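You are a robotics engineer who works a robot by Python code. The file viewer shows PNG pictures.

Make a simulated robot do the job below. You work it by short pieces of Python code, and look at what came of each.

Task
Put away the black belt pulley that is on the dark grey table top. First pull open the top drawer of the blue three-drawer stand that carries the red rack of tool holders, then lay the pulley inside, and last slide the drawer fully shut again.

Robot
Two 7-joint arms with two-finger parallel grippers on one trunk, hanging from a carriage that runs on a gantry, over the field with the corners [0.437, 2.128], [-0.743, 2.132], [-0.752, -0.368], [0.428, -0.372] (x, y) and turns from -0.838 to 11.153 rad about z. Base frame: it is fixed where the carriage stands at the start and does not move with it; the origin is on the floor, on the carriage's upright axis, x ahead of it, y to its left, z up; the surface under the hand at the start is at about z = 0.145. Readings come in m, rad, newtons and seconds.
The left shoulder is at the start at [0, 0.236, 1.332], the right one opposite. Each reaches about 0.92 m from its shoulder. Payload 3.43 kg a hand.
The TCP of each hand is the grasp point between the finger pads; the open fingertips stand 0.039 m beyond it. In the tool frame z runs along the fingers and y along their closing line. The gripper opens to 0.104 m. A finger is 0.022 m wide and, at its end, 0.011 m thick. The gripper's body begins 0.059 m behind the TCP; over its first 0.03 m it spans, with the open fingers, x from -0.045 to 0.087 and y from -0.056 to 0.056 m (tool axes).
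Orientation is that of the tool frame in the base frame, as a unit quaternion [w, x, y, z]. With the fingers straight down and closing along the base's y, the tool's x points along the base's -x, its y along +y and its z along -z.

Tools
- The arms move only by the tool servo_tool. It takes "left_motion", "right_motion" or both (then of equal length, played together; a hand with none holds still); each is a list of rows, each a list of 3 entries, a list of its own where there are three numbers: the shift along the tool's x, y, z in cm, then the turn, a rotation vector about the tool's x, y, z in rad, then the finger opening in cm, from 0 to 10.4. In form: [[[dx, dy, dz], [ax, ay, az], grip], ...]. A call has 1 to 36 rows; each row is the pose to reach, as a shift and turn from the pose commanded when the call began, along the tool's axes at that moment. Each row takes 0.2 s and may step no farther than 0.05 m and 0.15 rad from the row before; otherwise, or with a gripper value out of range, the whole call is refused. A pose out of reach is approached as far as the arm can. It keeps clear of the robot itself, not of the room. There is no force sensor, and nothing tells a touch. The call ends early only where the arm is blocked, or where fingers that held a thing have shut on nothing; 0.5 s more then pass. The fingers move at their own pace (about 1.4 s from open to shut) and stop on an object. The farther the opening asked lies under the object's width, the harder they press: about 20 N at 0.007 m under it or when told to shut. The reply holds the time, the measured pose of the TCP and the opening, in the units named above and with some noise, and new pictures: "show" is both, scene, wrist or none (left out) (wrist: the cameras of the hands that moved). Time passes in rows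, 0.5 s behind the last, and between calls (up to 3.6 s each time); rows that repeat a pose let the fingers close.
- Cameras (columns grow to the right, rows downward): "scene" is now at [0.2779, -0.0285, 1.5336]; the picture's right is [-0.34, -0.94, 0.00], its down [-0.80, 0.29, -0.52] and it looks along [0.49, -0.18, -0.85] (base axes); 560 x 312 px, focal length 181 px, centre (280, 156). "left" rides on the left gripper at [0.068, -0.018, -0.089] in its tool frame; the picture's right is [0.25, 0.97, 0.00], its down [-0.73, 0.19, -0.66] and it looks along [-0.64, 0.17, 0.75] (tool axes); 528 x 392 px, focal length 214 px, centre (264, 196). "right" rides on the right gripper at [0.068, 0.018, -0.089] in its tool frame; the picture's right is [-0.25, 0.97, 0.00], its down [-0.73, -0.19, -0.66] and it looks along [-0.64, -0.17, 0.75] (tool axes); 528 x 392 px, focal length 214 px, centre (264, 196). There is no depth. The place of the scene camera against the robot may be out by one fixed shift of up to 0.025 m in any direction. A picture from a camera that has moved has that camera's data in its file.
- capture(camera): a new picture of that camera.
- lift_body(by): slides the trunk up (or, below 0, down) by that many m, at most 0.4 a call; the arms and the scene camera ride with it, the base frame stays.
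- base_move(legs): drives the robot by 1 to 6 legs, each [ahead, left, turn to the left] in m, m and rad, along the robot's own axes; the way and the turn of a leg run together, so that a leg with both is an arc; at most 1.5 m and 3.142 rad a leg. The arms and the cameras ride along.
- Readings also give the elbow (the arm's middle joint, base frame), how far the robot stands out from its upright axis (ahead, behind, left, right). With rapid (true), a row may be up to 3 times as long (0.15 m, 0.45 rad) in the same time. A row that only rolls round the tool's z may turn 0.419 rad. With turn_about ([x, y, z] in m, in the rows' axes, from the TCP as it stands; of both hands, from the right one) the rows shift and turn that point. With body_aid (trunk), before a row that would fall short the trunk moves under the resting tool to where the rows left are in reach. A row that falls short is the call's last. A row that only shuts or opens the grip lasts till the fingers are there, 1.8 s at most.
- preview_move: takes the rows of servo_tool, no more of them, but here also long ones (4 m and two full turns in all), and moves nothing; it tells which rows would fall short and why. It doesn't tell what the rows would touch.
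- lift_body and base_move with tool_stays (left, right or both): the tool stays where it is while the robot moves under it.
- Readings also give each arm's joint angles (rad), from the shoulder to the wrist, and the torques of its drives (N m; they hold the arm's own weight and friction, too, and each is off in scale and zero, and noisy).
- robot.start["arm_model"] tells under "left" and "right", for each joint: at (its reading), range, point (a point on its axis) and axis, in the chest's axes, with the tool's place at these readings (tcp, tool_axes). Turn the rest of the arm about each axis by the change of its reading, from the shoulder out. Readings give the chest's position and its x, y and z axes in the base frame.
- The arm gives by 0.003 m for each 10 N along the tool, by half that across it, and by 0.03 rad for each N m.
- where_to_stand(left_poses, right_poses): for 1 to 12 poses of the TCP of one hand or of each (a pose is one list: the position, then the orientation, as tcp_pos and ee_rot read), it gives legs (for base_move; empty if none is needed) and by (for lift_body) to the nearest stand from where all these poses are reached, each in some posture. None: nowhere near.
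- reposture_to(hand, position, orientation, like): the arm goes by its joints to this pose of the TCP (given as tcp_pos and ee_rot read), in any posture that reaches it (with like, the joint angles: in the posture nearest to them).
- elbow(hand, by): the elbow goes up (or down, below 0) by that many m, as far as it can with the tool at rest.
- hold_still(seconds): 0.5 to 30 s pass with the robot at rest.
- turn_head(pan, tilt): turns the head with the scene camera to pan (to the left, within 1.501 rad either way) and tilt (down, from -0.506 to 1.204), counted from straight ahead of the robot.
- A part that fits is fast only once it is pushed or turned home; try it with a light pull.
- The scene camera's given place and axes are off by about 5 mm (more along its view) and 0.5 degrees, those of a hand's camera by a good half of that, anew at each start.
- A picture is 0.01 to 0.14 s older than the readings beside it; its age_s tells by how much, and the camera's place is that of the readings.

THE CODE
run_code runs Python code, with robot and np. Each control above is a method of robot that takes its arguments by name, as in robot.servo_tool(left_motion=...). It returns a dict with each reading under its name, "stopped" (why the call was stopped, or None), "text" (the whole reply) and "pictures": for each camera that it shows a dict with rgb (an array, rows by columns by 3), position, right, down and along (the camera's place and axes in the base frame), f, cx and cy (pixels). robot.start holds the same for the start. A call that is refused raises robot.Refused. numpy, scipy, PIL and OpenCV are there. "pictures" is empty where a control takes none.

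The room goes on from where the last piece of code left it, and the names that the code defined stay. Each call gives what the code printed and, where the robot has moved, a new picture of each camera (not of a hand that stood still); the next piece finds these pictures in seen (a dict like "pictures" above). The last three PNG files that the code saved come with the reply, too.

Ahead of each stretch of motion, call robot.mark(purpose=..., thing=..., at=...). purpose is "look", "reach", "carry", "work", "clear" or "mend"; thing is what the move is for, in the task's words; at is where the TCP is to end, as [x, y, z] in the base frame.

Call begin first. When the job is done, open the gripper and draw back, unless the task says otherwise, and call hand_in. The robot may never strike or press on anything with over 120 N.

Request:
begin()

```text
The code runs in /workdir/runs/start0.
t: 0.0
left_tcp_pos: [0.5084, 0.0295, 1.0818]
left_ee_rot: [0.0, 0.0, 1.0, 0.0]
left_grip_width: 0.104
left_joint angles: [-0.386, 0.215, 0.993, 0.853, 1.847, 2.861, 2.232]
left_joint torques: [-0.39, 17.16, 16.63, 9.89, -0.07, 0.39, 0.15]
left_elbow: [0.1856, 0.1604, 1.151]
right_tcp_pos: [0.3096, -0.2569, 1.0728]
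right_ee_rot: [0.001, 0.0, 1.0, 0.0]
right_grip_width: 0.1042
right_joint angles: [0.068, -1.161, 1.655, 1.567, 1.847, 2.861, 1.78]
right_joint torques: [0.38, 3.21, 18.84, 13.01, -0.1, -0.06, 0.0]
right_elbow: [-0.0399, -0.2327, 1.1448]
trunk travel left (down, up): [-0.345, 0.295]
robot x, y, heading: [0.0016, -0.002, -0.001]
stands out: [0.572, 0.222, 0.328, 0.323]
chest position: [0.0001, -0.0005, 1.3323]
chest axes: [[1.0, 0.0, 0.0], [0.0, 1.0, 0.0], [0.0, 0.0, 1.0]]
head pan, tilt: [-0.351, 1.025]
at 0 s; pictures: scene, right, left
```

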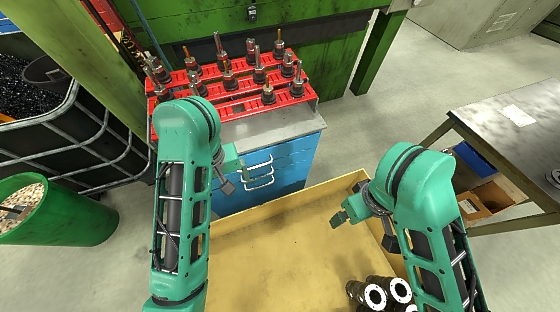

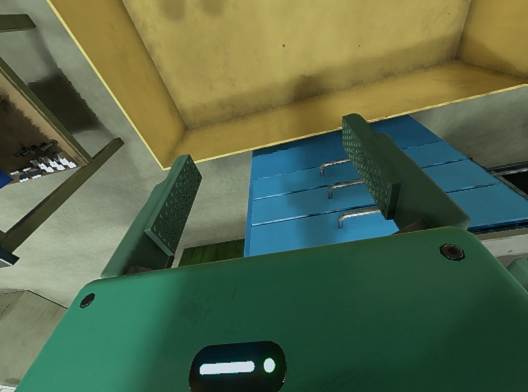

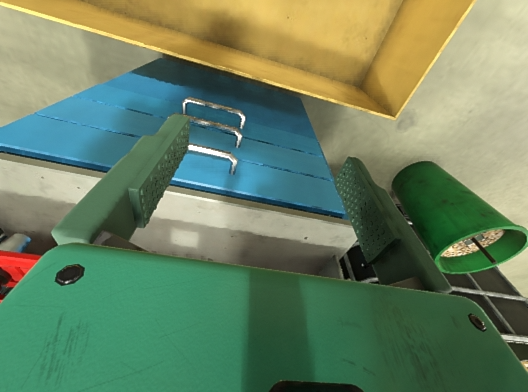

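```python
import pprint
from PIL import Image
s=robot.start
print(s.keys())
pprint.pprint(s['arm_model'])
for k,p in s['pictures'].items():
    print(k,{a:b for a,b in p.items() if a!='rgb'})
def save(p,name,sc=3,box=None):
    im=Image.fromarray(np.asarray(p['rgb']).astype(np.uint8))
    if box: im=im.crop(box)
    im=im.resize((int(im.width*sc),int(im.height*sc)),Image.LANCZOS)
    im.save(name)
save(s['pictures']['scene'],'a.png')
```

```text
dict_keys(['stopped', 'text', 't', 'left_tcp_pos', 'left_ee_rot', 'left_grip_width', 'left_joint angles', 'left_joint torques', 'left_elbow', 'right_tcp_pos', 'right_ee_rot', 'right_grip_width', 'right_joint angles', 'right_joint torques', 'right_elbow', 'trunk travel left (down, up)', 'robot x, y, heading', 'stands out', 'chest position', 'chest axes', 'head pan, tilt', 'pictures', 'arm_model'])
{'left': {'at': [-0.38485, 0.21468, 0.99239, 0.85312, 1.84691, 2.8599, 2.23175],
          'axis': [[0.0, 0.0, 1.0],
                   [-0.3755, -0.9268, 0.0],
                   [-0.3755, -0.9268, 0.0],
                   [-0.3755, -0.9268, 0.0],
                   [-0.818, 0.3314, -0.4701],
                   [-0.6835, 0.5316, 0.5002],
                   [0.0, 0.0, 1.0]],
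          'point': [[0.0, 0.2359, 0.1028],
                    [0.0, 0.2359, 0.0],
                    [0.0319, 0.223, -0.158],
                    [0.1844, 0.1612, -0.1804],
                    [0.2993, 0.1147, -0.1569],
                    [0.5088, 0.0298, -0.0365],
                    [0.5088, 0.0298, -0.1065]],
          'range': [[-1.8675, 1.8675],
                    [-1.15192, 2.16421],
                    [-0.45379, 1.65806],
                    [0.03491, 2.56563],
                    [-2.86234, 2.86234],
                    [-2.86234, 2.86234],
                    [-3.00197, 3.00197]],
          'slides': [False, False, False, False, False, False, False],
          'tcp': [0.5088, 0.0298, -0.251],
          'tool_axes': [[-1.0, 0.0001, 0.0],
                        [0.0001, 1.0, 0.0001],
                        [0.0, 0.0, -1.0]]},
 'right': {'at': [0.06754,
                  -1.15995,
                  1.65422,
                  1.56748,
                  1.84708,
                  2.86007,
                  1.77954],
           'axis': [[0.0, 0.0, -1.0],
                    [-0.0676, -0.9977, 0.0],
                    [-0.0676, -0.9977, 0.0],
                    [-0.0676, -0.9977, 0.0],
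                    [0.8799, -0.0596, 0.4715],
                    [0.8479, 0.1793, -0.4989],
                    [0.0015, 0.0, -1.0]],
           'point': [[0.0, -0.2359, 0.1028],
                     [0.0, -0.2359, 0.0],
                     [-0.1479, -0.2259, -0.0646],
                     [-0.0384, -0.2333, -0.1891],
                     [0.0853, -0.2417, -0.1654],
                     [0.3106, -0.2569, -0.0447],
                     [0.3107, -0.2569, -0.1147]],
           'range': [[-1.8675, 1.8675],
                     [-1.15192, 2.16421],
                     [-0.45379, 1.65806],
                     [0.03491, 2.56563],
                     [-2.86234, 2.86234],
                     [-2.86234, 2.86234],
                     [-3.00197, 3.00197]],
           'slides': [False, False, False, False, False, False, False],
           'tcp': [0.3109, -0.2569, -0.2591],
           'tool_axes': [[-1.0, 0.0001, -0.0015],
                         [0.0001, 1.0, 0.0],
                         [0.0015, 0.0, -1.0]]}}
scene {'position': array([ 0.2779, -0.0285,  1.5336]), 'right': array([-0.3442, -0.9389,  0.    ]), 'down': array([-0.8023,  0.2941, -0.5195]), 'along': array([ 0.4877, -0.1788, -0.8545]), 'f': 181.1, 'cx': 280.0, 'cy': 156.0, 'age_s': 0.041}
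right {'position': array([ 0.2422, -0.2388,  1.1619]), 'right': array([0.253 , 0.9675, 0.0019]), 'down': array([ 0.7285, -0.1918,  0.6575]), 'along': array([ 0.6365, -0.165 , -0.7534]), 'f': 213.6, 'cx': 264.0, 'cy': 196.0, 'age_s': 0.021}
left {'position': array([0.4414, 0.0116, 1.1694]), 'right': array([-0.2527,  0.9675, -0.    ]), 'down': array([0.7302, 0.1908, 0.656 ]), 'along': array([ 0.6348,  0.1657, -0.7548]), 'f': 213.6, 'cx': 264.0, 'cy': 196.0, 'age_s': 0.026}
at 0 s; pictures: a.png
```

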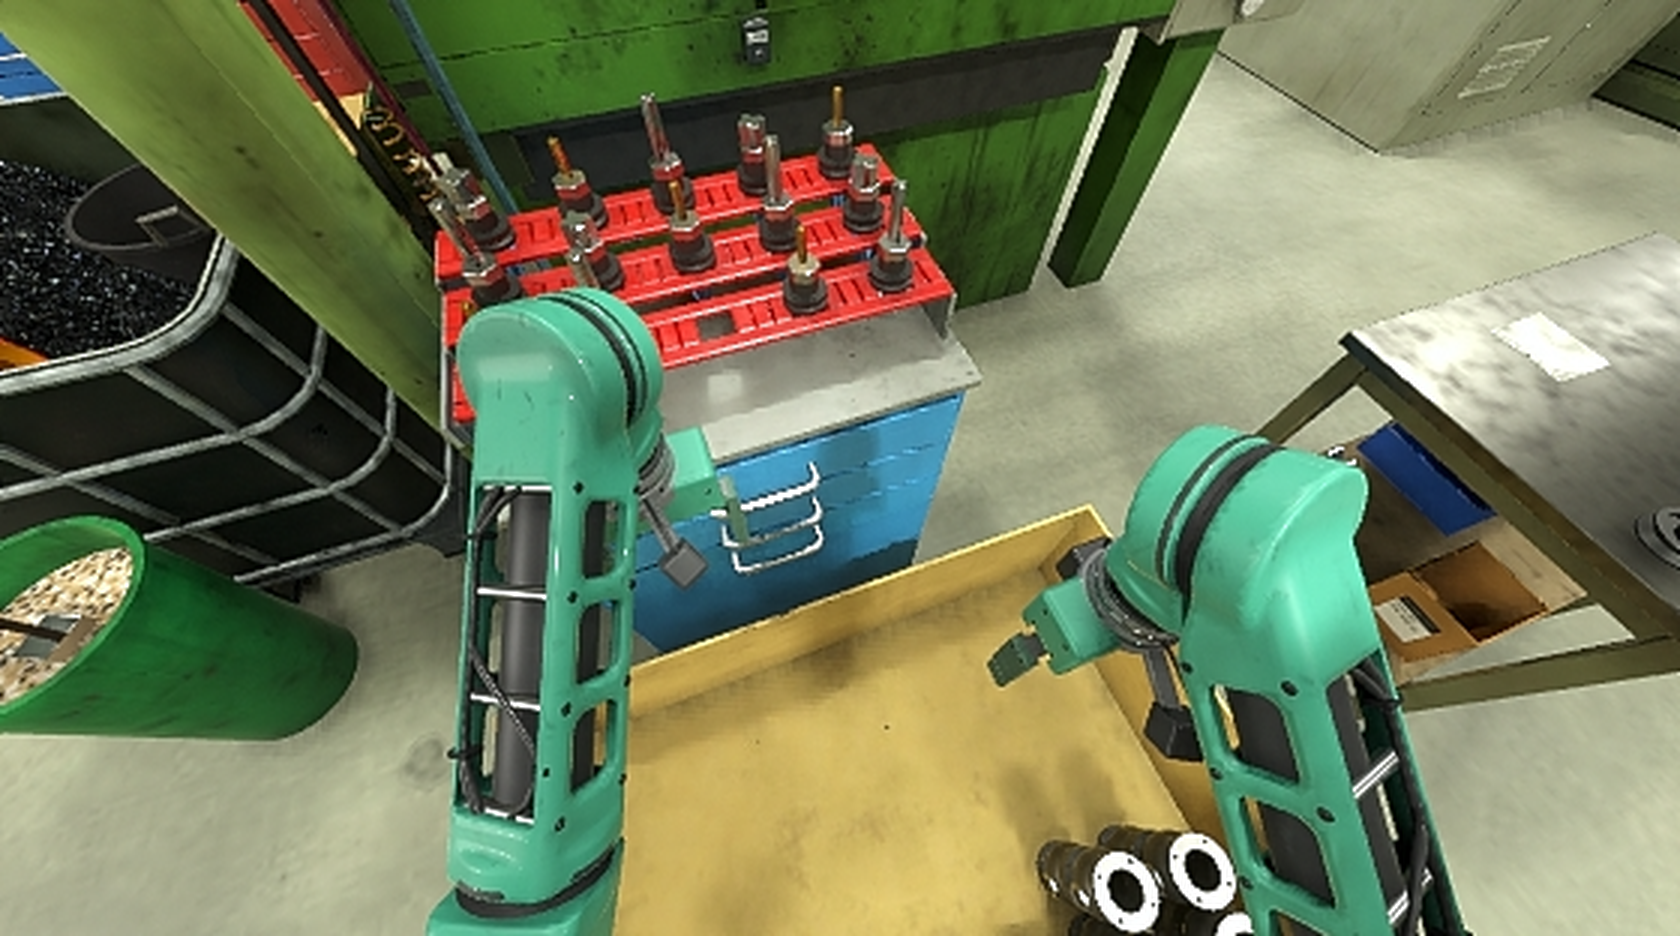

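```python
P0=dict(s['pictures'])
robot.mark(purpose="look",thing="black belt pulley on the dark grey table top",at=list(s['right_tcp_pos']))
r=robot.turn_head(pan=-1.35,tilt=0.8)
print(r['text'])
P1=r['pictures']['scene']
print({a:b for a,b in P1.items() if a!='rgb'})
save(P1,'a.png')
```

```text
t: 1.7
left_tcp_pos: [0.5084, 0.0295, 1.0818]
left_ee_rot: [0.0, 0.0, 1.0, 0.0]
left_grip_width: 0.104
left_joint angles: [-0.386, 0.215, 0.993, 0.853, 1.847, 2.861, 2.232]
left_joint torques: [0.1, 18.06, 17.01, 8.79, -0.04, 0.35, 0.0]
left_elbow: [0.1856, 0.1604, 1.151]
right_tcp_pos: [0.3096, -0.2569, 1.0728]
right_ee_rot: [0.001, 0.0, 1.0, 0.0]
right_grip_width: 0.1042
right_joint angles: [0.068, -1.161, 1.655, 1.567, 1.847, 2.861, 1.78]
right_joint torques: [0.45, 3.17, 18.88, 12.95, -0.11, -0.06, -0.01]
right_elbow: [-0.0399, -0.2327, 1.1448]
trunk travel left (down, up): [-0.345, 0.295]
robot x, y, heading: [0.0016, -0.002, -0.001]
stands out: [0.572, 0.222, 0.328, 0.323]
chest position: [0.0001, -0.0005, 1.3323]
chest axes: [[1.0, 0.0, 0.0], [0.0, 1.0, 0.0], [0.0, 0.0, 1.0]]
head pan, tilt: [-1.349, 0.798]
{'position': array([ 0.2221, -0.0982,  1.5544]), 'right': array([-0.9757, -0.2191,  0.    ]), 'down': array([-0.1569,  0.6989, -0.6978]), 'along': array([ 0.1529, -0.6809, -0.7163]), 'f': 181.1, 'cx': 280.0, 'cy': 156.0, 'age_s': 0.051}
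at 2 s; pictures: scene, a.png
```

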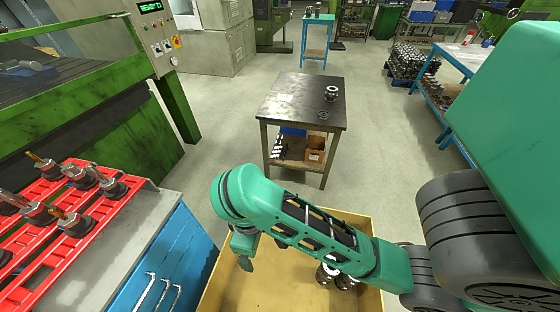

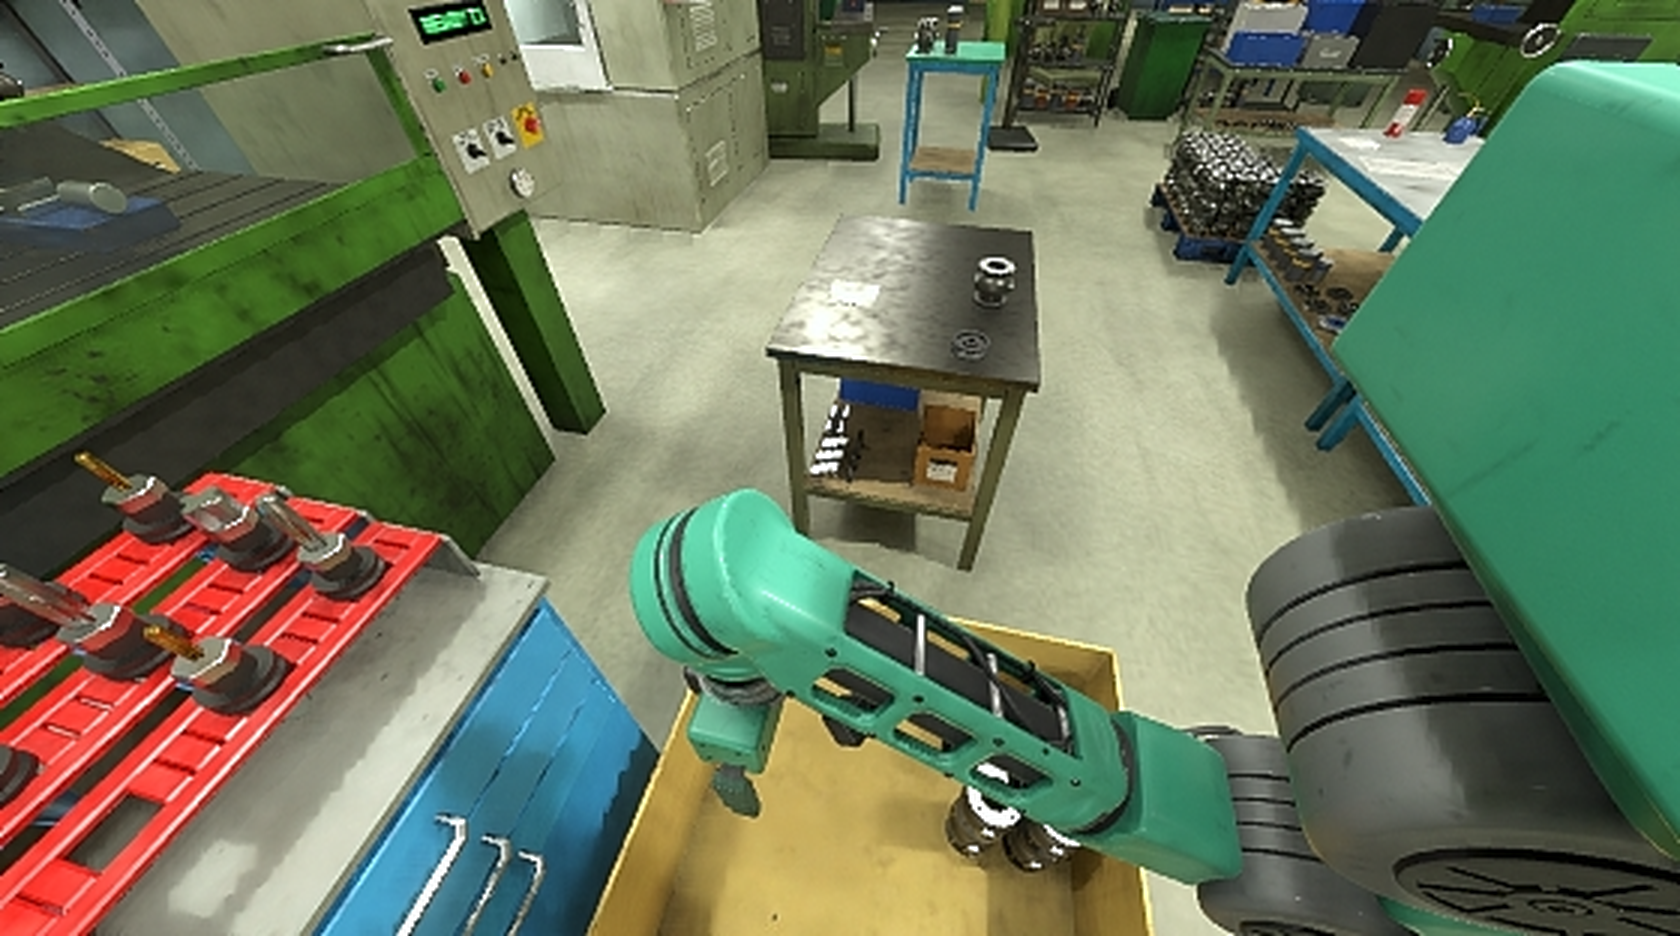

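```python
caps=[robot.capture(camera='scene')['pictures']['scene'] for i in range(6)]
P1a=dict(caps[0]); P1a['rgb']=np.mean([c['rgb'] for c in caps],axis=0)
save(P1a,'a.png',10,(245,60,365,150))
save(P0['scene'],'b.png',8,(190,100,340,220))
save(P0['left'],'c.png',3)
```

```text
at 2 s; pictures: a.png, b.png, c.png
```

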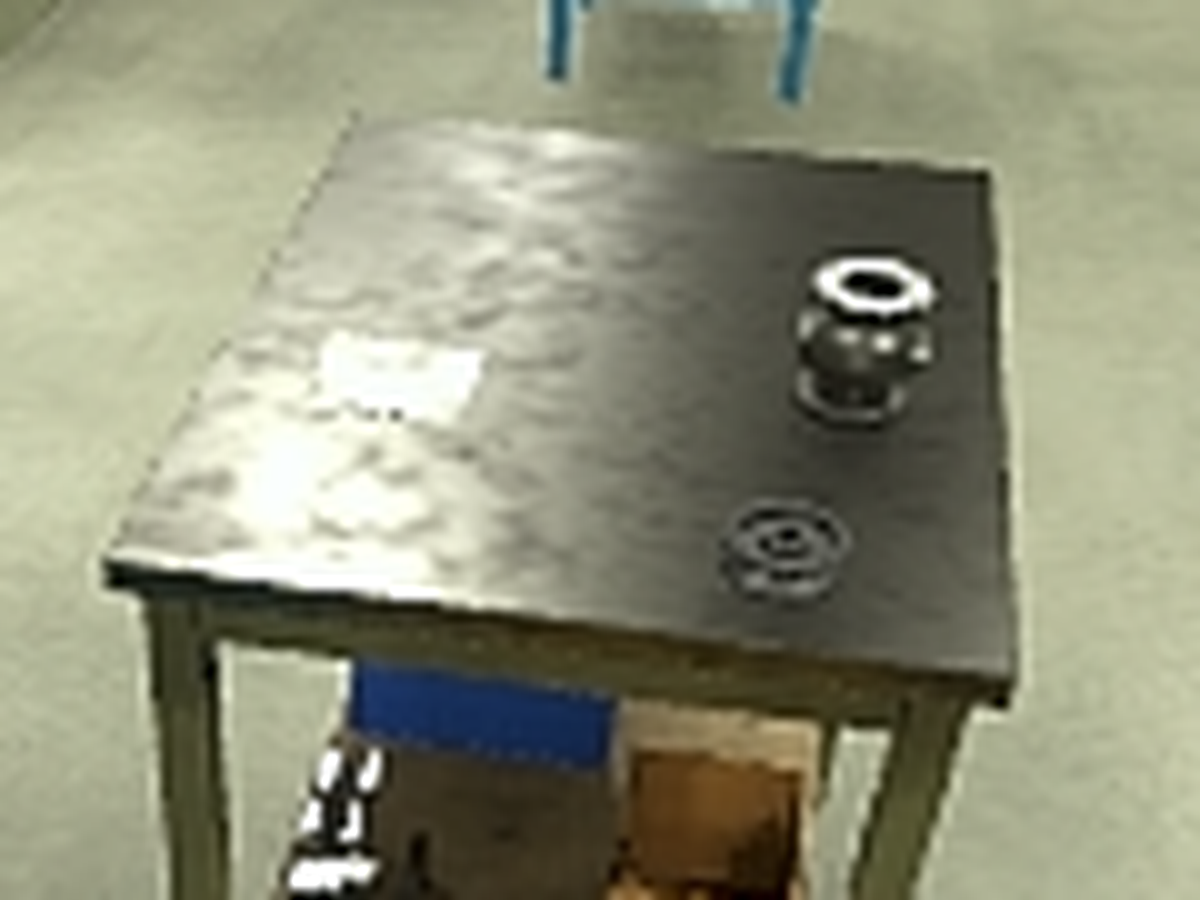

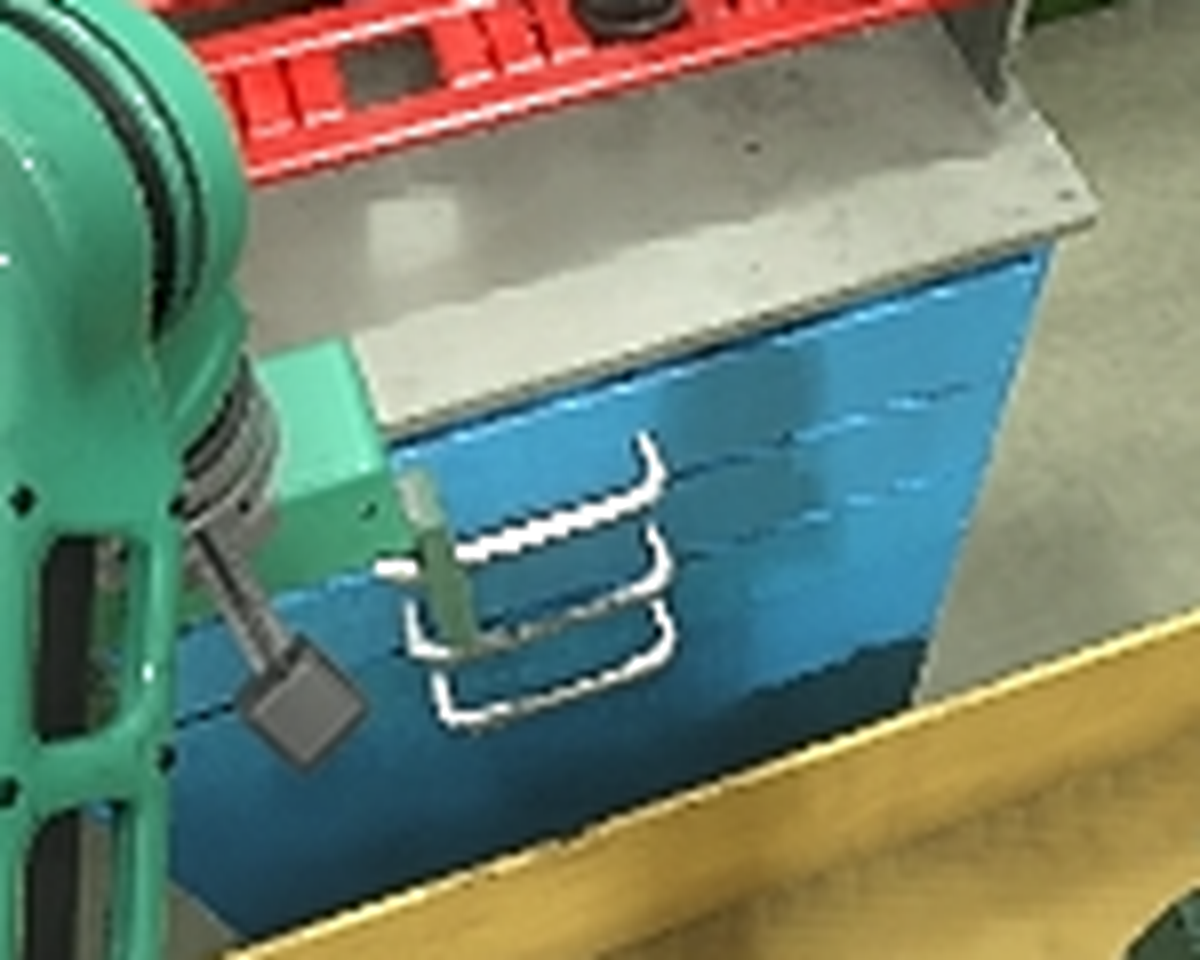

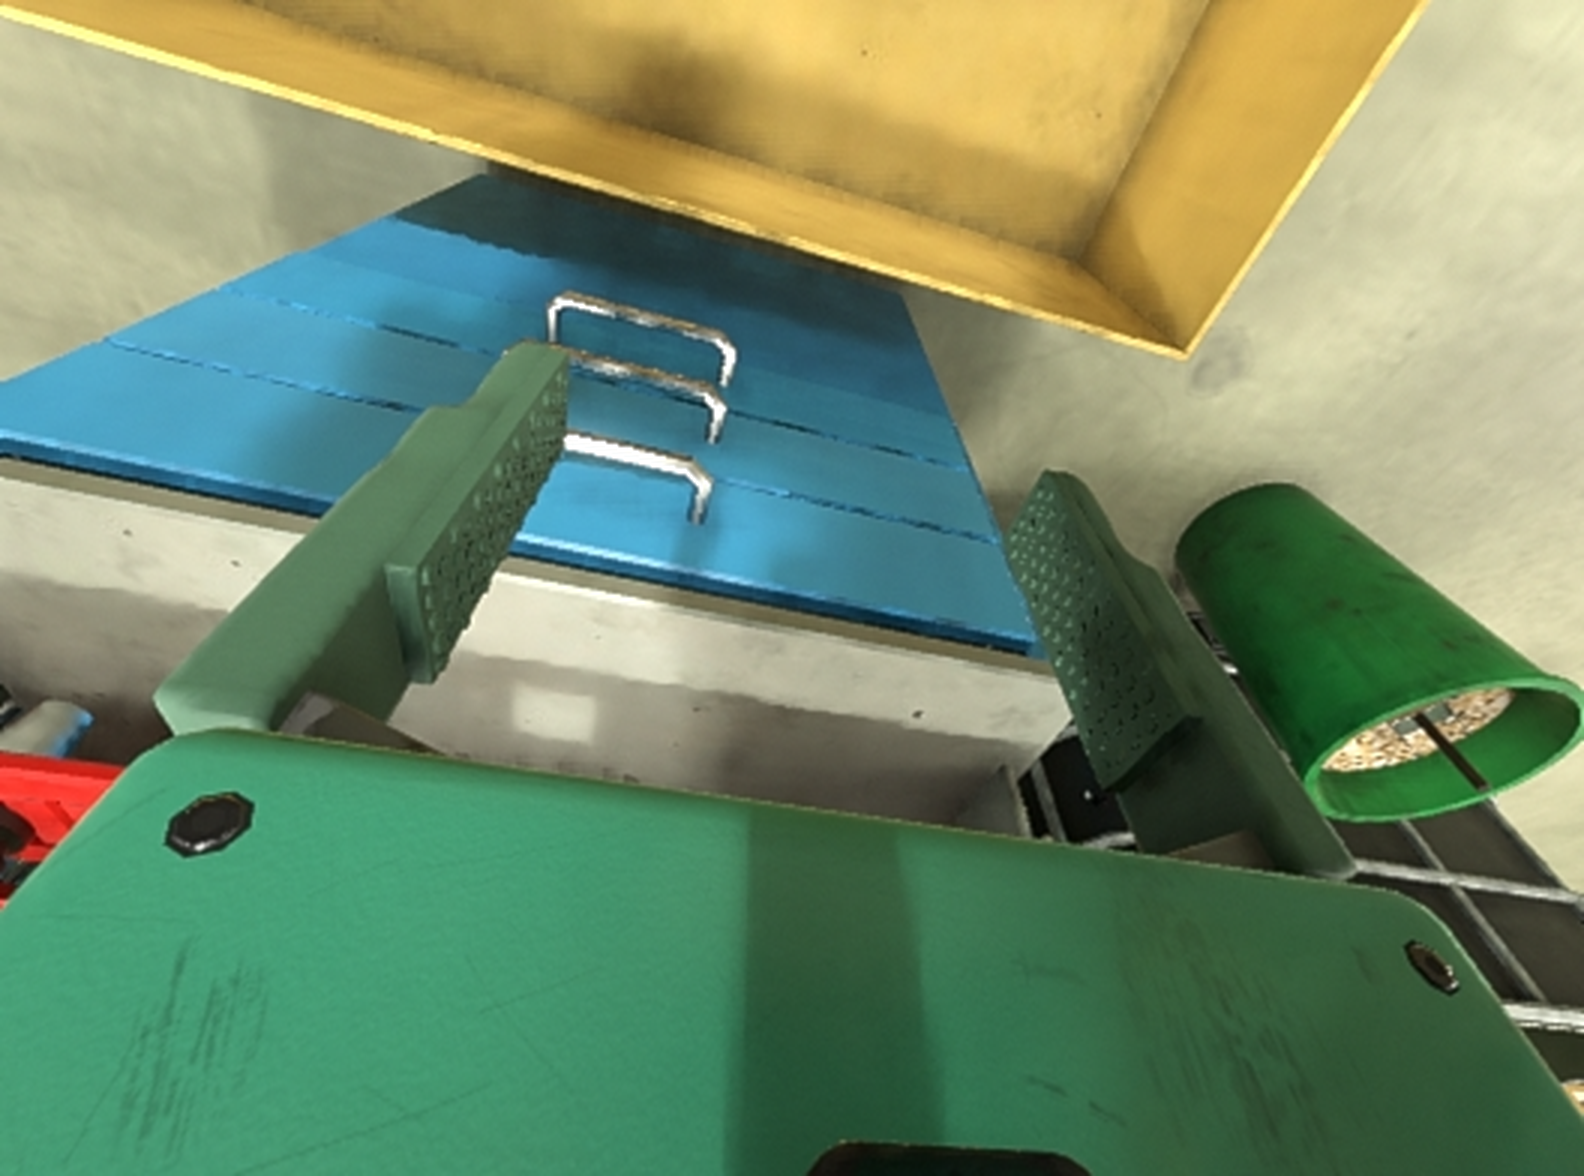

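```python
def avg(cam,n=5):
    caps=[robot.capture(camera=cam)['pictures'][cam] for i in range(n)]
    p=dict(caps[0]); p['rgb']=np.mean([c['rgb'] for c in caps],axis=0); return p
L0=avg('left'); R0=avg('right')
save(L0,'a.png',12,(165,85,265,185))
save(R0,'b.png',12,(305,145,405,245))
save(P1a,'c.png',12,(110,250,200,312))
```

```text
at 2 s; pictures: a.png, b.png, c.png
```

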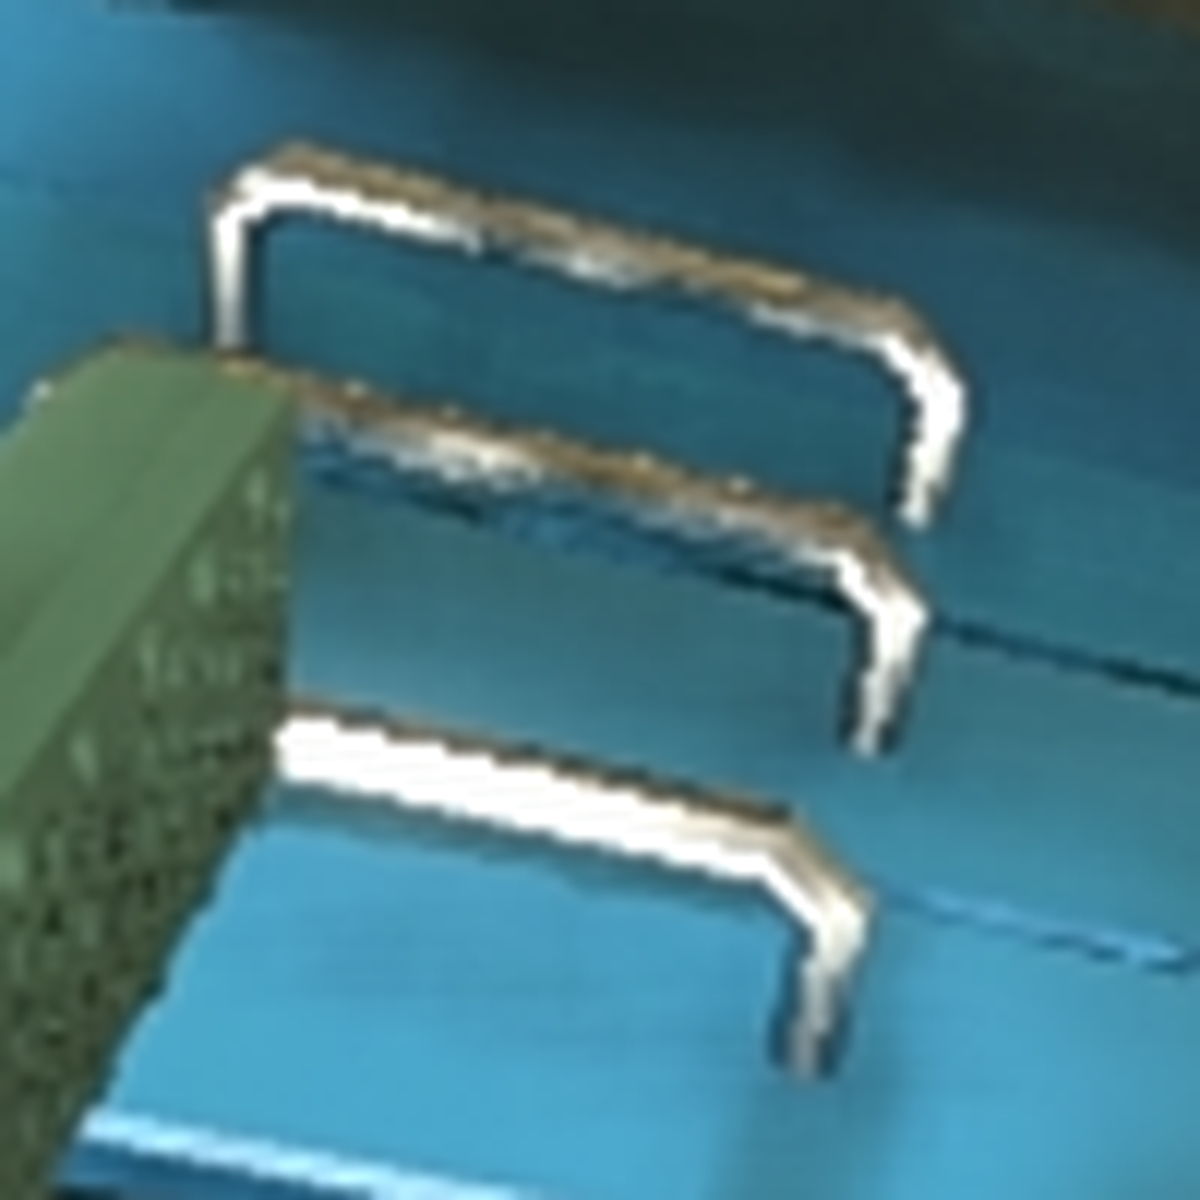

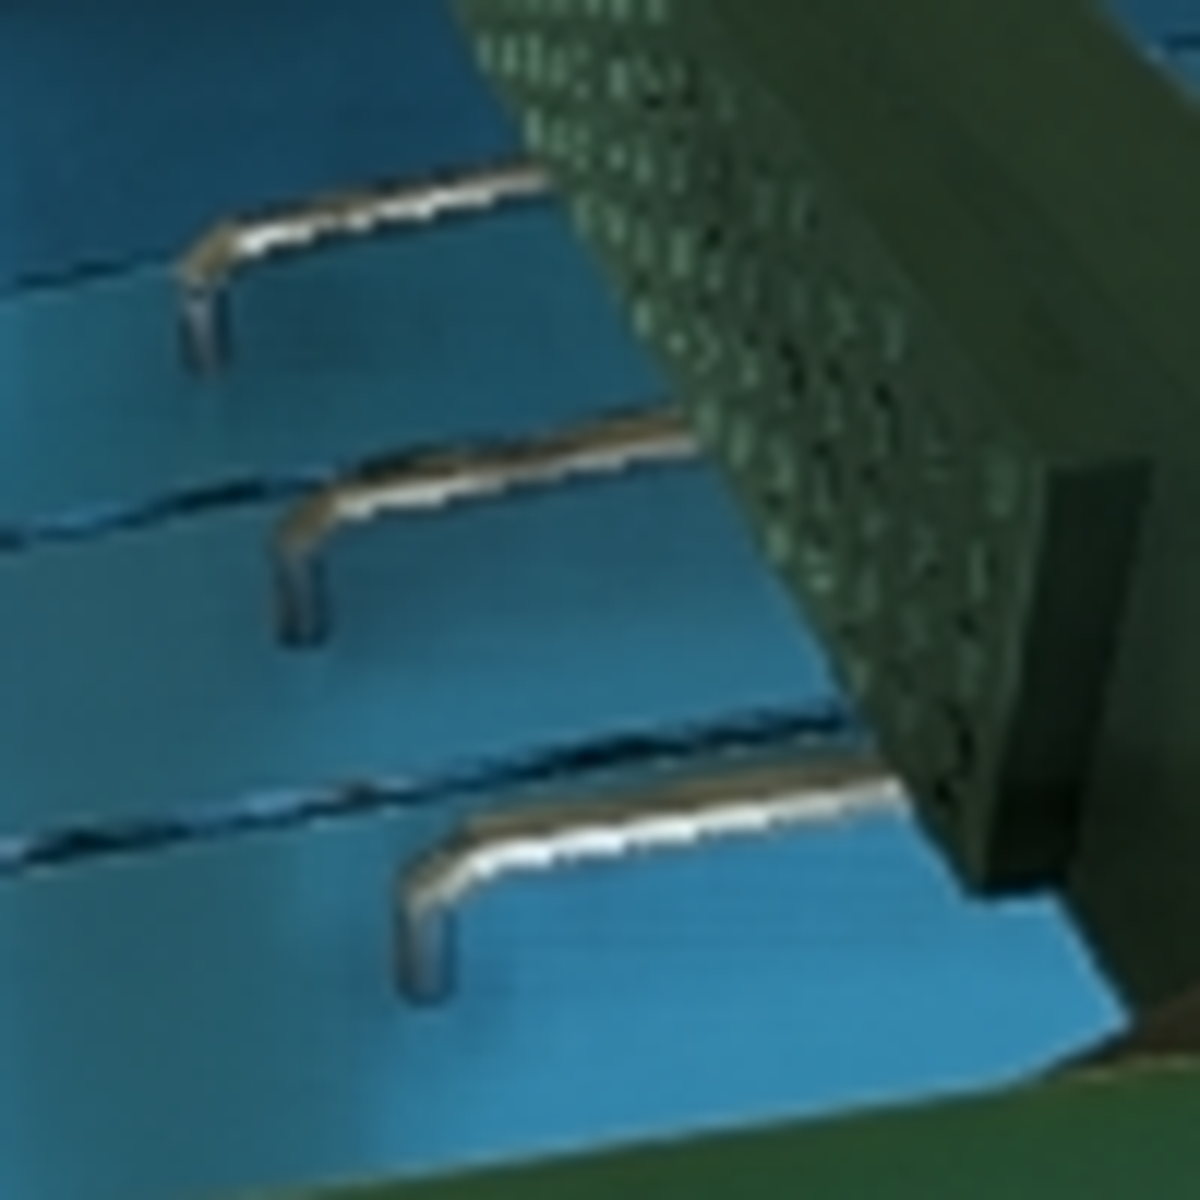

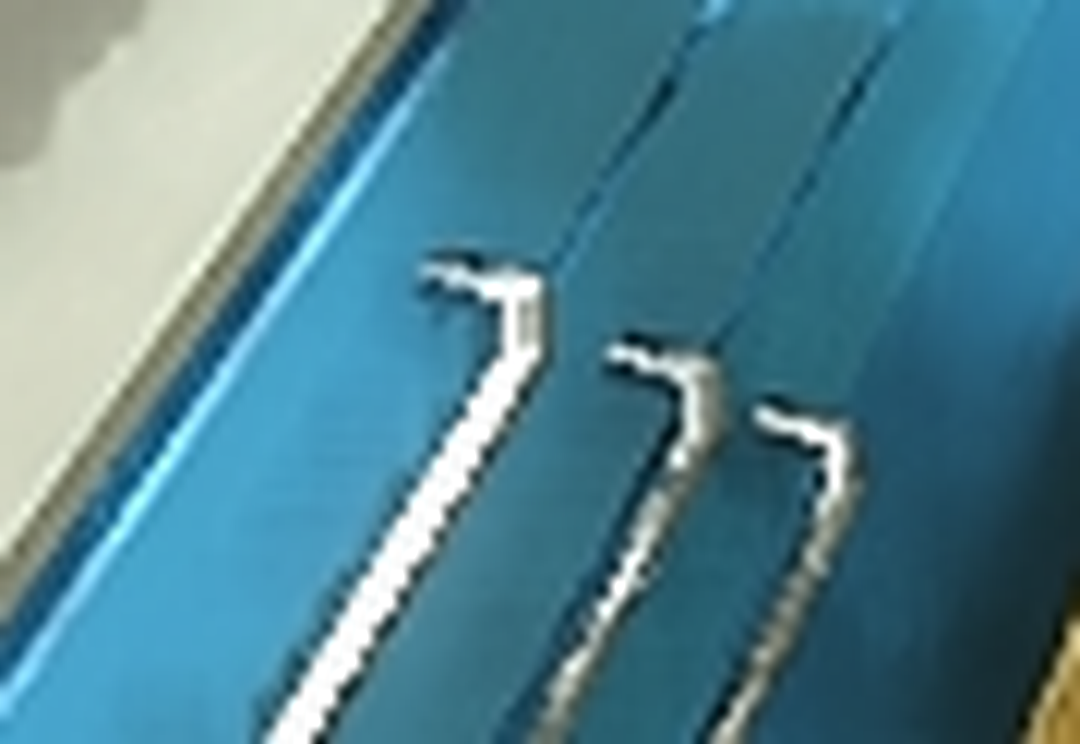

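```python
np.set_printoptions(precision=4,suppress=True)
def ray(p,u,v):
    d=np.array(p['along'])+np.array(p['right'])*(u-p['cx'])/p['f']+np.array(p['down'])*(v-p['cy'])/p['f']
    return np.array(p['position']),d/np.linalg.norm(d)
def proj(p,X):
    d=np.array(X)-p['position']; z=d@p['along']
    return np.array([p['cx']+p['f']*(d@p['right'])/z,p['cy']+p['f']*(d@p['down'])/z]).T
def tri(*obs):
    A=np.zeros((3,3));b=np.zeros(3)
    for p,u,v in obs:
        o,d=ray(p,u,v);M=np.eye(3)-np.outer(d,d);A+=M;b+=M@o
    X=np.linalg.solve(A,b)
    return X,[np.round(proj(p,X)-[u,v],1) for p,u,v in obs]
def onp(p,u,v,val,ax=2):
    o,d=ray(p,u,v);return o+d*(val-o[ax])/d[ax]
S0=P0['scene']
l=lambda x,y:(L0,165+x/12,85+y/12)
rr=lambda x,y:(R0,305+x/12,145+y/12)
s1=lambda x,y:(P1a,110+x/12,250+y/12)
s0=lambda x,y:(S0,190+x/8,100+y/8)
print('top right post foot',tri(rr(425,985),s1(428,272),s0(640,436)))
print('mid right post foot',tri(rr(303,630),s1(612,350),s0(648,526)))
print('bot right post foot',tri(rr(205,360),s1(755,412),s0(655,600),l(232,345)))
print('bot right post foot hands',tri(rr(205,360),l(232,345)))
print('bot right bend hands',tri(rr(240,240),l(285,180)),tri(rr(200,275),l(235,215)))
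print('bot right bend all',tri(rr(240,240),l(285,180),s1(838,490),s0(655,660)))
print('top right bend',tri(rr(480,850),s1(522,350),s0(645,500)))
print('bot left post foot',tri(l(915,520),s0(437,675)))
print('stand corner',tri(s0(1098,210),(P1a,549/3,579/3)))
print('table corner',tri((S0,1347/3,333/3),(P1a,245+10.5,60+56.2)))
for z in (0.7,0.75,0.8,0.85,0.9):
    print(z,'pulley',onp(P1a,245+78.8,60+54.2,z),'corners',onp(P1a,255.5,116.2,z),onp(P1a,245+101.3,60+68,z),onp(S0,1347/3,333/3,z))
print('leg foot',onp(P1a,967/3,568/3,0))
```

```text
top right post foot (array([ 0.7444, -0.1454,  0.7655]), [array([ 0.3, -0.1]), array([ 0.8, -0.2]), array([-0.2, -0.4])])
mid right post foot (array([ 0.7483, -0.1457,  0.6376]), [array([-0.2,  0.4]), array([0.6, 0.1]), array([-0.2, -0.2])])
bot right post foot (array([ 0.7281, -0.1484,  0.5447]), [array([0.8, 1.5]), array([ 2.4, -0.3]), array([1.1, 0.6]), array([2.2, 3.6])])
bot right post foot hands (array([ 0.7146, -0.1521,  0.5535]), [array([-0.1,  0.2]), array([ 0.2, -0.2])])
bot right bend hands (array([ 0.6714, -0.14  ,  0.5586]), [array([-0. ,  0.1]), array([ 0.1, -0.1])]) (array([ 0.683 , -0.1514,  0.5554]), [array([-0.1,  0.2]), array([ 0.2, -0.2])])
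bot right bend all (array([ 0.681 , -0.1344,  0.5522]), [array([1.4, 1. ]), array([2.7, 3.3]), array([ 2.1, -0.7]), array([1.4, 0.2])])
top right bend (array([ 0.6996, -0.1334,  0.767 ]), [array([0.1, 0.1]), array([1. , 0.1]), array([-0.2, -0.5])])
bot left post foot (array([0.6093, 0.0117, 0.8025]), [array([-0.8,  1.9]), array([0.1, 0.9])])
stand corner (array([ 0.7247, -0.4268,  0.8841]), [array([-0. ,  0.1]), array([-0.1, -0.1])])
table corner (array([ 0.6597, -1.2031,  0.7799]), [array([ 0.1, -0.3]), array([0.1, 0.2])])
0.7 pulley [ 0.15   -1.4757  0.7   ] corners [ 0.7068 -1.3198  0.7   ] [-0.0307 -1.3188  0.7   ] [ 0.6983 -1.3248  0.7   ]
0.75 pulley [ 0.1542 -1.3951  0.75  ] corners [ 0.6785 -1.2483  0.75  ] [-0.0159 -1.2474  0.75  ] [ 0.6731 -1.247   0.75  ]
0.8 pulley [ 0.1584 -1.3145  0.8   ] corners [ 0.6501 -1.1768  0.8   ] [-0.0011 -1.1759  0.8   ] [ 0.6479 -1.1693  0.8   ]
0.85 pulley [ 0.1626 -1.2339  0.85  ] corners [ 0.6217 -1.1053  0.85  ] [ 0.0137 -1.1045  0.85  ] [ 0.6227 -1.0915  0.85  ]
0.9 pulley [ 0.1669 -1.1533  0.9   ] corners [ 0.5934 -1.0338  0.9   ] [ 0.0284 -1.0331  0.9   ] [ 0.5974 -1.0138  0.9   ]
leg foot [ 0.0306 -1.2087  0.    ]
at 2 s; pictures: none, as the robot has not moved
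```

```python
from scipy.spatial.transform import Rotation as Rot, Slerp
from scipy.optimize import least_squares
def plane(a,b):
    o,d1=ray(*a);_,d2=ray(*b);n=np.cross(d1,d2);return o,n/np.linalg.norm(n)
def hit(a,pl):
    o,d=ray(*a);return o+d*((pl[0]-o)@pl[1])/(d@pl[1])
pr=plane(rr(480,850),rr(890,778))
print('top bar',hit(l(280,752),pr),hit(l(780,850),pr))
pr=plane(rr(240,238),rr(545,176))
print('bot bar',hit(l(285,180),pr),hit(l(885,328),pr))
def q2R(q): return Rot.from_quat([q[1],q[2],q[3],q[0]]).as_matrix()
def R2q(R):
    q=Rot.from_matrix(R).as_quat(); return [q[3],q[0],q[1],q[2]]
AM=s['arm_model']
def fk(h,q,pts=False):
    m=AM[h];R=np.eye(3);t=np.zeros(3);P=[]
    for i in range(7):
        a=np.array(m['axis'][i]);a=a/np.linalg.norm(a);p=np.array(m['point'][i])
        P.append(R@p+t)
        Ri=Rot.from_rotvec(a*(q[i]-m['at'][i])).as_matrix()
        t=R@(p-Ri@p)+t;R=R@Ri
    T=R@np.array(m['tcp'])+t;RR=R@np.array(m['tool_axes']).T
    return (T,RR,np.array(P)) if pts else (T,RR)
def ik(h,p,R,q0,chest,head=0):
    Rz=Rot.from_euler('z',head).as_matrix()
    pl=Rz.T@(np.array(p)-chest);Rl=Rz.T@R
    rg=np.array(AM[h]['range']);q0=np.clip(q0,rg[:,0]+1e-3,rg[:,1]-1e-3)
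    def f(q):
        T,RR=fk(h,q);return np.r_[T-pl,0.3*Rot.from_matrix(RR@Rl.T).as_rotvec(),0.002*(q-q0)]
    r=least_squares(f,q0,bounds=(rg[:,0],rg[:,1]))
    return r.x,np.linalg.norm(r.fun[:6])
def Rzx(z,x):
    z=np.array(z,float);z/=np.linalg.norm(z);x=np.array(x,float);x=x-z*(x@z);x/=np.linalg.norm(x);return np.c_[x,np.cross(z,x),z]
for lean in (0,10,20,30):
    a=np.radians(lean)
    for sg in (1,-1):
        R=Rzx([0,-np.sin(a),-np.cos(a)],[0,sg,0])
        w=robot.where_to_stand(right_poses=[[0.158,-1.32,0.825]+R2q(R),[0.158,-1.32,0.92]+R2q(R)])
        print(lean,sg,w['text'])
```

```text
top bar [ 0.6811 -0.0828  0.7822] [0.6762 0.001  0.786 ]
bot bar [ 0.673  -0.1412  0.5549] [ 0.6677 -0.0024  0.5646]
0 1 legs: None
by: None
0 -1 legs: None
by: None
10 1 legs: None
by: None
10 -1 legs: None
by: None
20 1 legs: [[0.1521, -0.3708, 0.0]]
by: -0.2
20 -1 legs: [[0.1521, -0.3708, 0.0]]
by: -0.2
30 1 legs: [[0.1521, -0.3708, 0.0]]
by: -0.2
30 -1 legs: [[0.1521, -0.3708, 0.0]]
by: -0.2
at 2 s; pictures: scene
```

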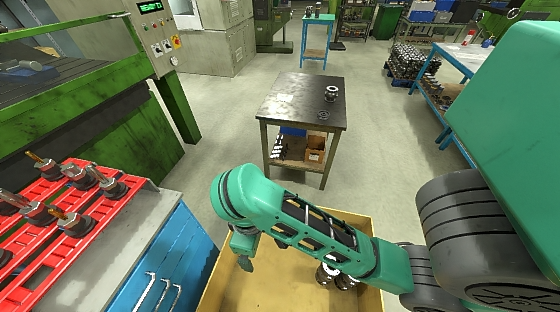

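```python
def simpath(h,q,wps,chest,n=12,verbose=True):
    q=np.array(q,float);T,R=fk(h,q);p=T+chest;rg=np.array(AM[h]['range']);out=[]
    for (p1,R1) in wps:
        sl=Slerp([0,1],Rot.from_matrix([R,R1]));emax=0;mm=9
        for t in np.linspace(0,1,n+1)[1:]:
            q,e=ik(h,p+(np.array(p1)-p)*t,sl(t).as_matrix(),q,chest);emax=max(emax,e)
        out.append((q.copy(),emax))
        if verbose: print('   ',np.round(q,2),'err %.4f'%emax,'elbow',np.round(fk(h,q,True)[2][3]+chest,2))
        p=np.array(p1);R=R1
    return out
qL=s['left_joint angles'];qR=s['right_joint angles']
chest=np.array([0.05,-0.37,1.13])
for tilt in (10,25,40):
  for sg in (1,-1):
    a=np.radians(tilt);R=Rzx([np.cos(a),0,-np.sin(a)],[0,sg,0])
    print('left',tilt,sg)
    simpath('left',qL,[([0.58,-0.07,0.82],R),([0.67,-0.07,0.785],R),([0.42,-0.07,0.785],R)],chest)
for lean in (20,30):
  for sg in (1,-1):
    a=np.radians(lean);R=Rzx([0,-np.sin(a),-np.cos(a)],[0,sg,0])
    print('right',lean,sg)
    Rz=lambda d:Rot.from_euler('z',d,degrees=True).as_matrix()
    simpath('right',qR,[([0.16,-1.1,0.95],R),([0.16,-1.32,0.825],R),([0.16,-1.25,0.95],R),([0.55,-0.8,0.97],Rz(60)@R),([0.6,-0.28,0.95],Rz(115)@R),([0.6,-0.26,0.77],Rz(115)@R)],chest)
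```

```text
left 10 1
    [ 0.09 -1.15  1.61  0.98  2.86  0.02  1.83] err 0.0331 elbow [ 0.01 -0.14  0.94]
    [ 0.16 -0.66  1.58  0.45  1.78 -0.18  2.99] err 0.0129 elbow [ 0.1  -0.13  0.93]
    [ 0.33 -1.15  0.61  1.93  1.83 -0.35  3.  ] err 0.0214 elbow [-0.14 -0.2   0.91]
left 10 -1
    [ 0.54  0.29 -0.23  2.32  2.86  2.33  3.  ] err 0.2908 elbow [ 0.13 -0.09  0.82]
    [ 0.42  0.45 -0.23  2.03  2.86  2.17  3.  ] err 0.3227 elbow [ 0.18 -0.08  0.83]
    [ 0.78 -0.18 -0.03  2.57  2.86  2.48  3.  ] err 0.3176 elbow [ 0.03 -0.15  0.8 ]
left 25 1
    [ 0.09 -0.06 -0.21  2.26  2.86  1.02  1.26] err 0.0310 elbow [ 0.03 -0.14  0.8 ]
    [ 0.07  0.18 -0.23  1.92  2.86  0.88  1.34] err 0.0325 elbow [ 0.11 -0.13  0.81]
    [ 0.07 -0.65 -0.22  2.57  2.86  0.67  1.46] err 0.0447 elbow [-0.15 -0.15  0.87]
left 25 -1
    [ 0.55  0.29 -0.23  2.25  2.86  2.35  3.  ] err 0.2452 elbow [ 0.13 -0.08  0.82]
    [ 0.44  0.48 -0.23  1.94  2.86  2.2   3.  ] err 0.2785 elbow [ 0.19 -0.07  0.84]
    [ 0.78 -0.2  -0.09  2.57  2.86  2.44  3.  ] err 0.2728 elbow [ 0.02 -0.16  0.81]
left 40 1
    [ 0.17 -0.07  0.06  2.09  2.86  1.45  1.  ] err 0.0008 elbow [ 0.07 -0.13  0.81]
    [ 0.13  0.3  -0.23  1.89  2.86  1.3   1.09] err 0.0073 elbow [ 0.15 -0.12  0.82]
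    [ 0.18 -0.52 -0.12  2.57  2.86  1.28  1.06] err 0.0255 elbow [-0.09 -0.16  0.84]
left 40 -1
    [ 0.29  0.44 -0.23  2.26  2.06  2.86  3.  ] err 0.1868 elbow [ 0.18 -0.09  0.83]
    [ 0.24  0.6  -0.23  2.    2.03  2.86  3.  ] err 0.2341 elbow [ 0.23 -0.09  0.86]
    [ 0.51 -0.01 -0.12  2.57  2.25  2.86  3.  ] err 0.2264 elbow [ 0.06 -0.13  0.8 ]
right 20 1
    [ 1.32 -0.13  1.15  1.31  1.94  2.66  2.23] err 0.0068 elbow [ 0.08 -0.74  0.92]
    [1.4  0.77 0.35 0.68 2.54 1.75 2.77] err 0.0000 elbow [ 0.1  -0.88  0.98]
    [1.38 0.52 0.73 0.9  2.25 2.28 2.48] err 0.0000 elbow [ 0.1  -0.85  0.98]
    [0.35 0.01 1.15 1.17 1.99 2.63 2.19] err 0.0000 elbow [ 0.21 -0.66  0.94]
    [-0.55  0.45  0.79  0.93  2.25  2.31  2.39] err 0.0000 elbow [ 0.25 -0.48  0.97]
    [-0.58  0.35  0.52  0.97  2.52  1.82  2.71] err 0.0000 elbow [ 0.22 -0.49  0.9 ]
right 20 -1
    [ 1.32 -0.32  1.52  1.03  2.13  2.41 -0.71] err 0.0233 elbow [ 0.08 -0.72  0.95]
    [ 1.4   0.72  0.59  0.43  2.58  1.66 -0.33] err 0.0000 elbow [ 0.1  -0.87  1.  ]
    [ 1.38  0.43  1.06  0.58  2.34  2.13 -0.56] err 0.0000 elbow [ 0.09 -0.83  1.01]
    [ 0.35 -0.14  1.49  0.88  2.16  2.41 -0.77] err 0.0000 elbow [ 0.18 -0.65  0.97]
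    [-0.55  0.35  1.11  0.63  2.35  2.16 -0.66] err 0.0000 elbow [ 0.24 -0.49  1.  ]
    [-0.58  0.25  0.84  0.68  2.57  1.72 -0.39] err 0.0000 elbow [ 0.22 -0.5   0.93]
right 30 1
    [ 1.29 -0.16  0.98  1.57  2.09  2.4   2.43] err 0.0035 elbow [ 0.08 -0.72  0.89]
    [1.39 0.59 0.4  0.87 2.57 1.61 2.84] err 0.0000 elbow [ 0.09 -0.85  0.94]
    [1.37 0.39 0.71 1.11 2.33 2.09 2.59] err 0.0000 elbow [ 0.09 -0.82  0.94]
    [ 0.33 -0.03  0.98  1.45  2.13  2.4   2.37] err 0.0000 elbow [ 0.19 -0.65  0.9 ]
    [-0.55  0.33  0.74  1.16  2.35  2.12  2.51] err 0.0000 elbow [ 0.23 -0.49  0.93]
    [-0.59  0.23  0.5   1.15  2.58  1.63  2.8 ] err 0.0000 elbow [ 0.19 -0.51  0.88]
right 30 -1
    [ 1.29 -0.49  1.5   1.21  2.26  2.14 -0.52] err 0.0244 elbow [ 0.07 -0.68  0.93]
    [ 1.39  0.48  0.77  0.52  2.61  1.49 -0.25] err 0.0000 elbow [ 0.09 -0.84  0.97]
    [ 1.37  0.23  1.16  0.7   2.42  1.92 -0.44] err 0.0000 elbow [ 0.09 -0.8   0.98]
    [ 0.33 -0.31  1.47  1.08  2.29  2.16 -0.6 ] err 0.0000 elbow [ 0.16 -0.64  0.95]
    [-0.55  0.16  1.19  0.76  2.45  1.95 -0.53] err 0.0000 elbow [ 0.21 -0.51  0.97]
    [-0.59  0.07  0.93  0.78  2.63  1.5  -0.28] err 0.0000 elbow [ 0.19 -0.51  0.91]
at 2 s; pictures: none, as the robot has not moved
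```

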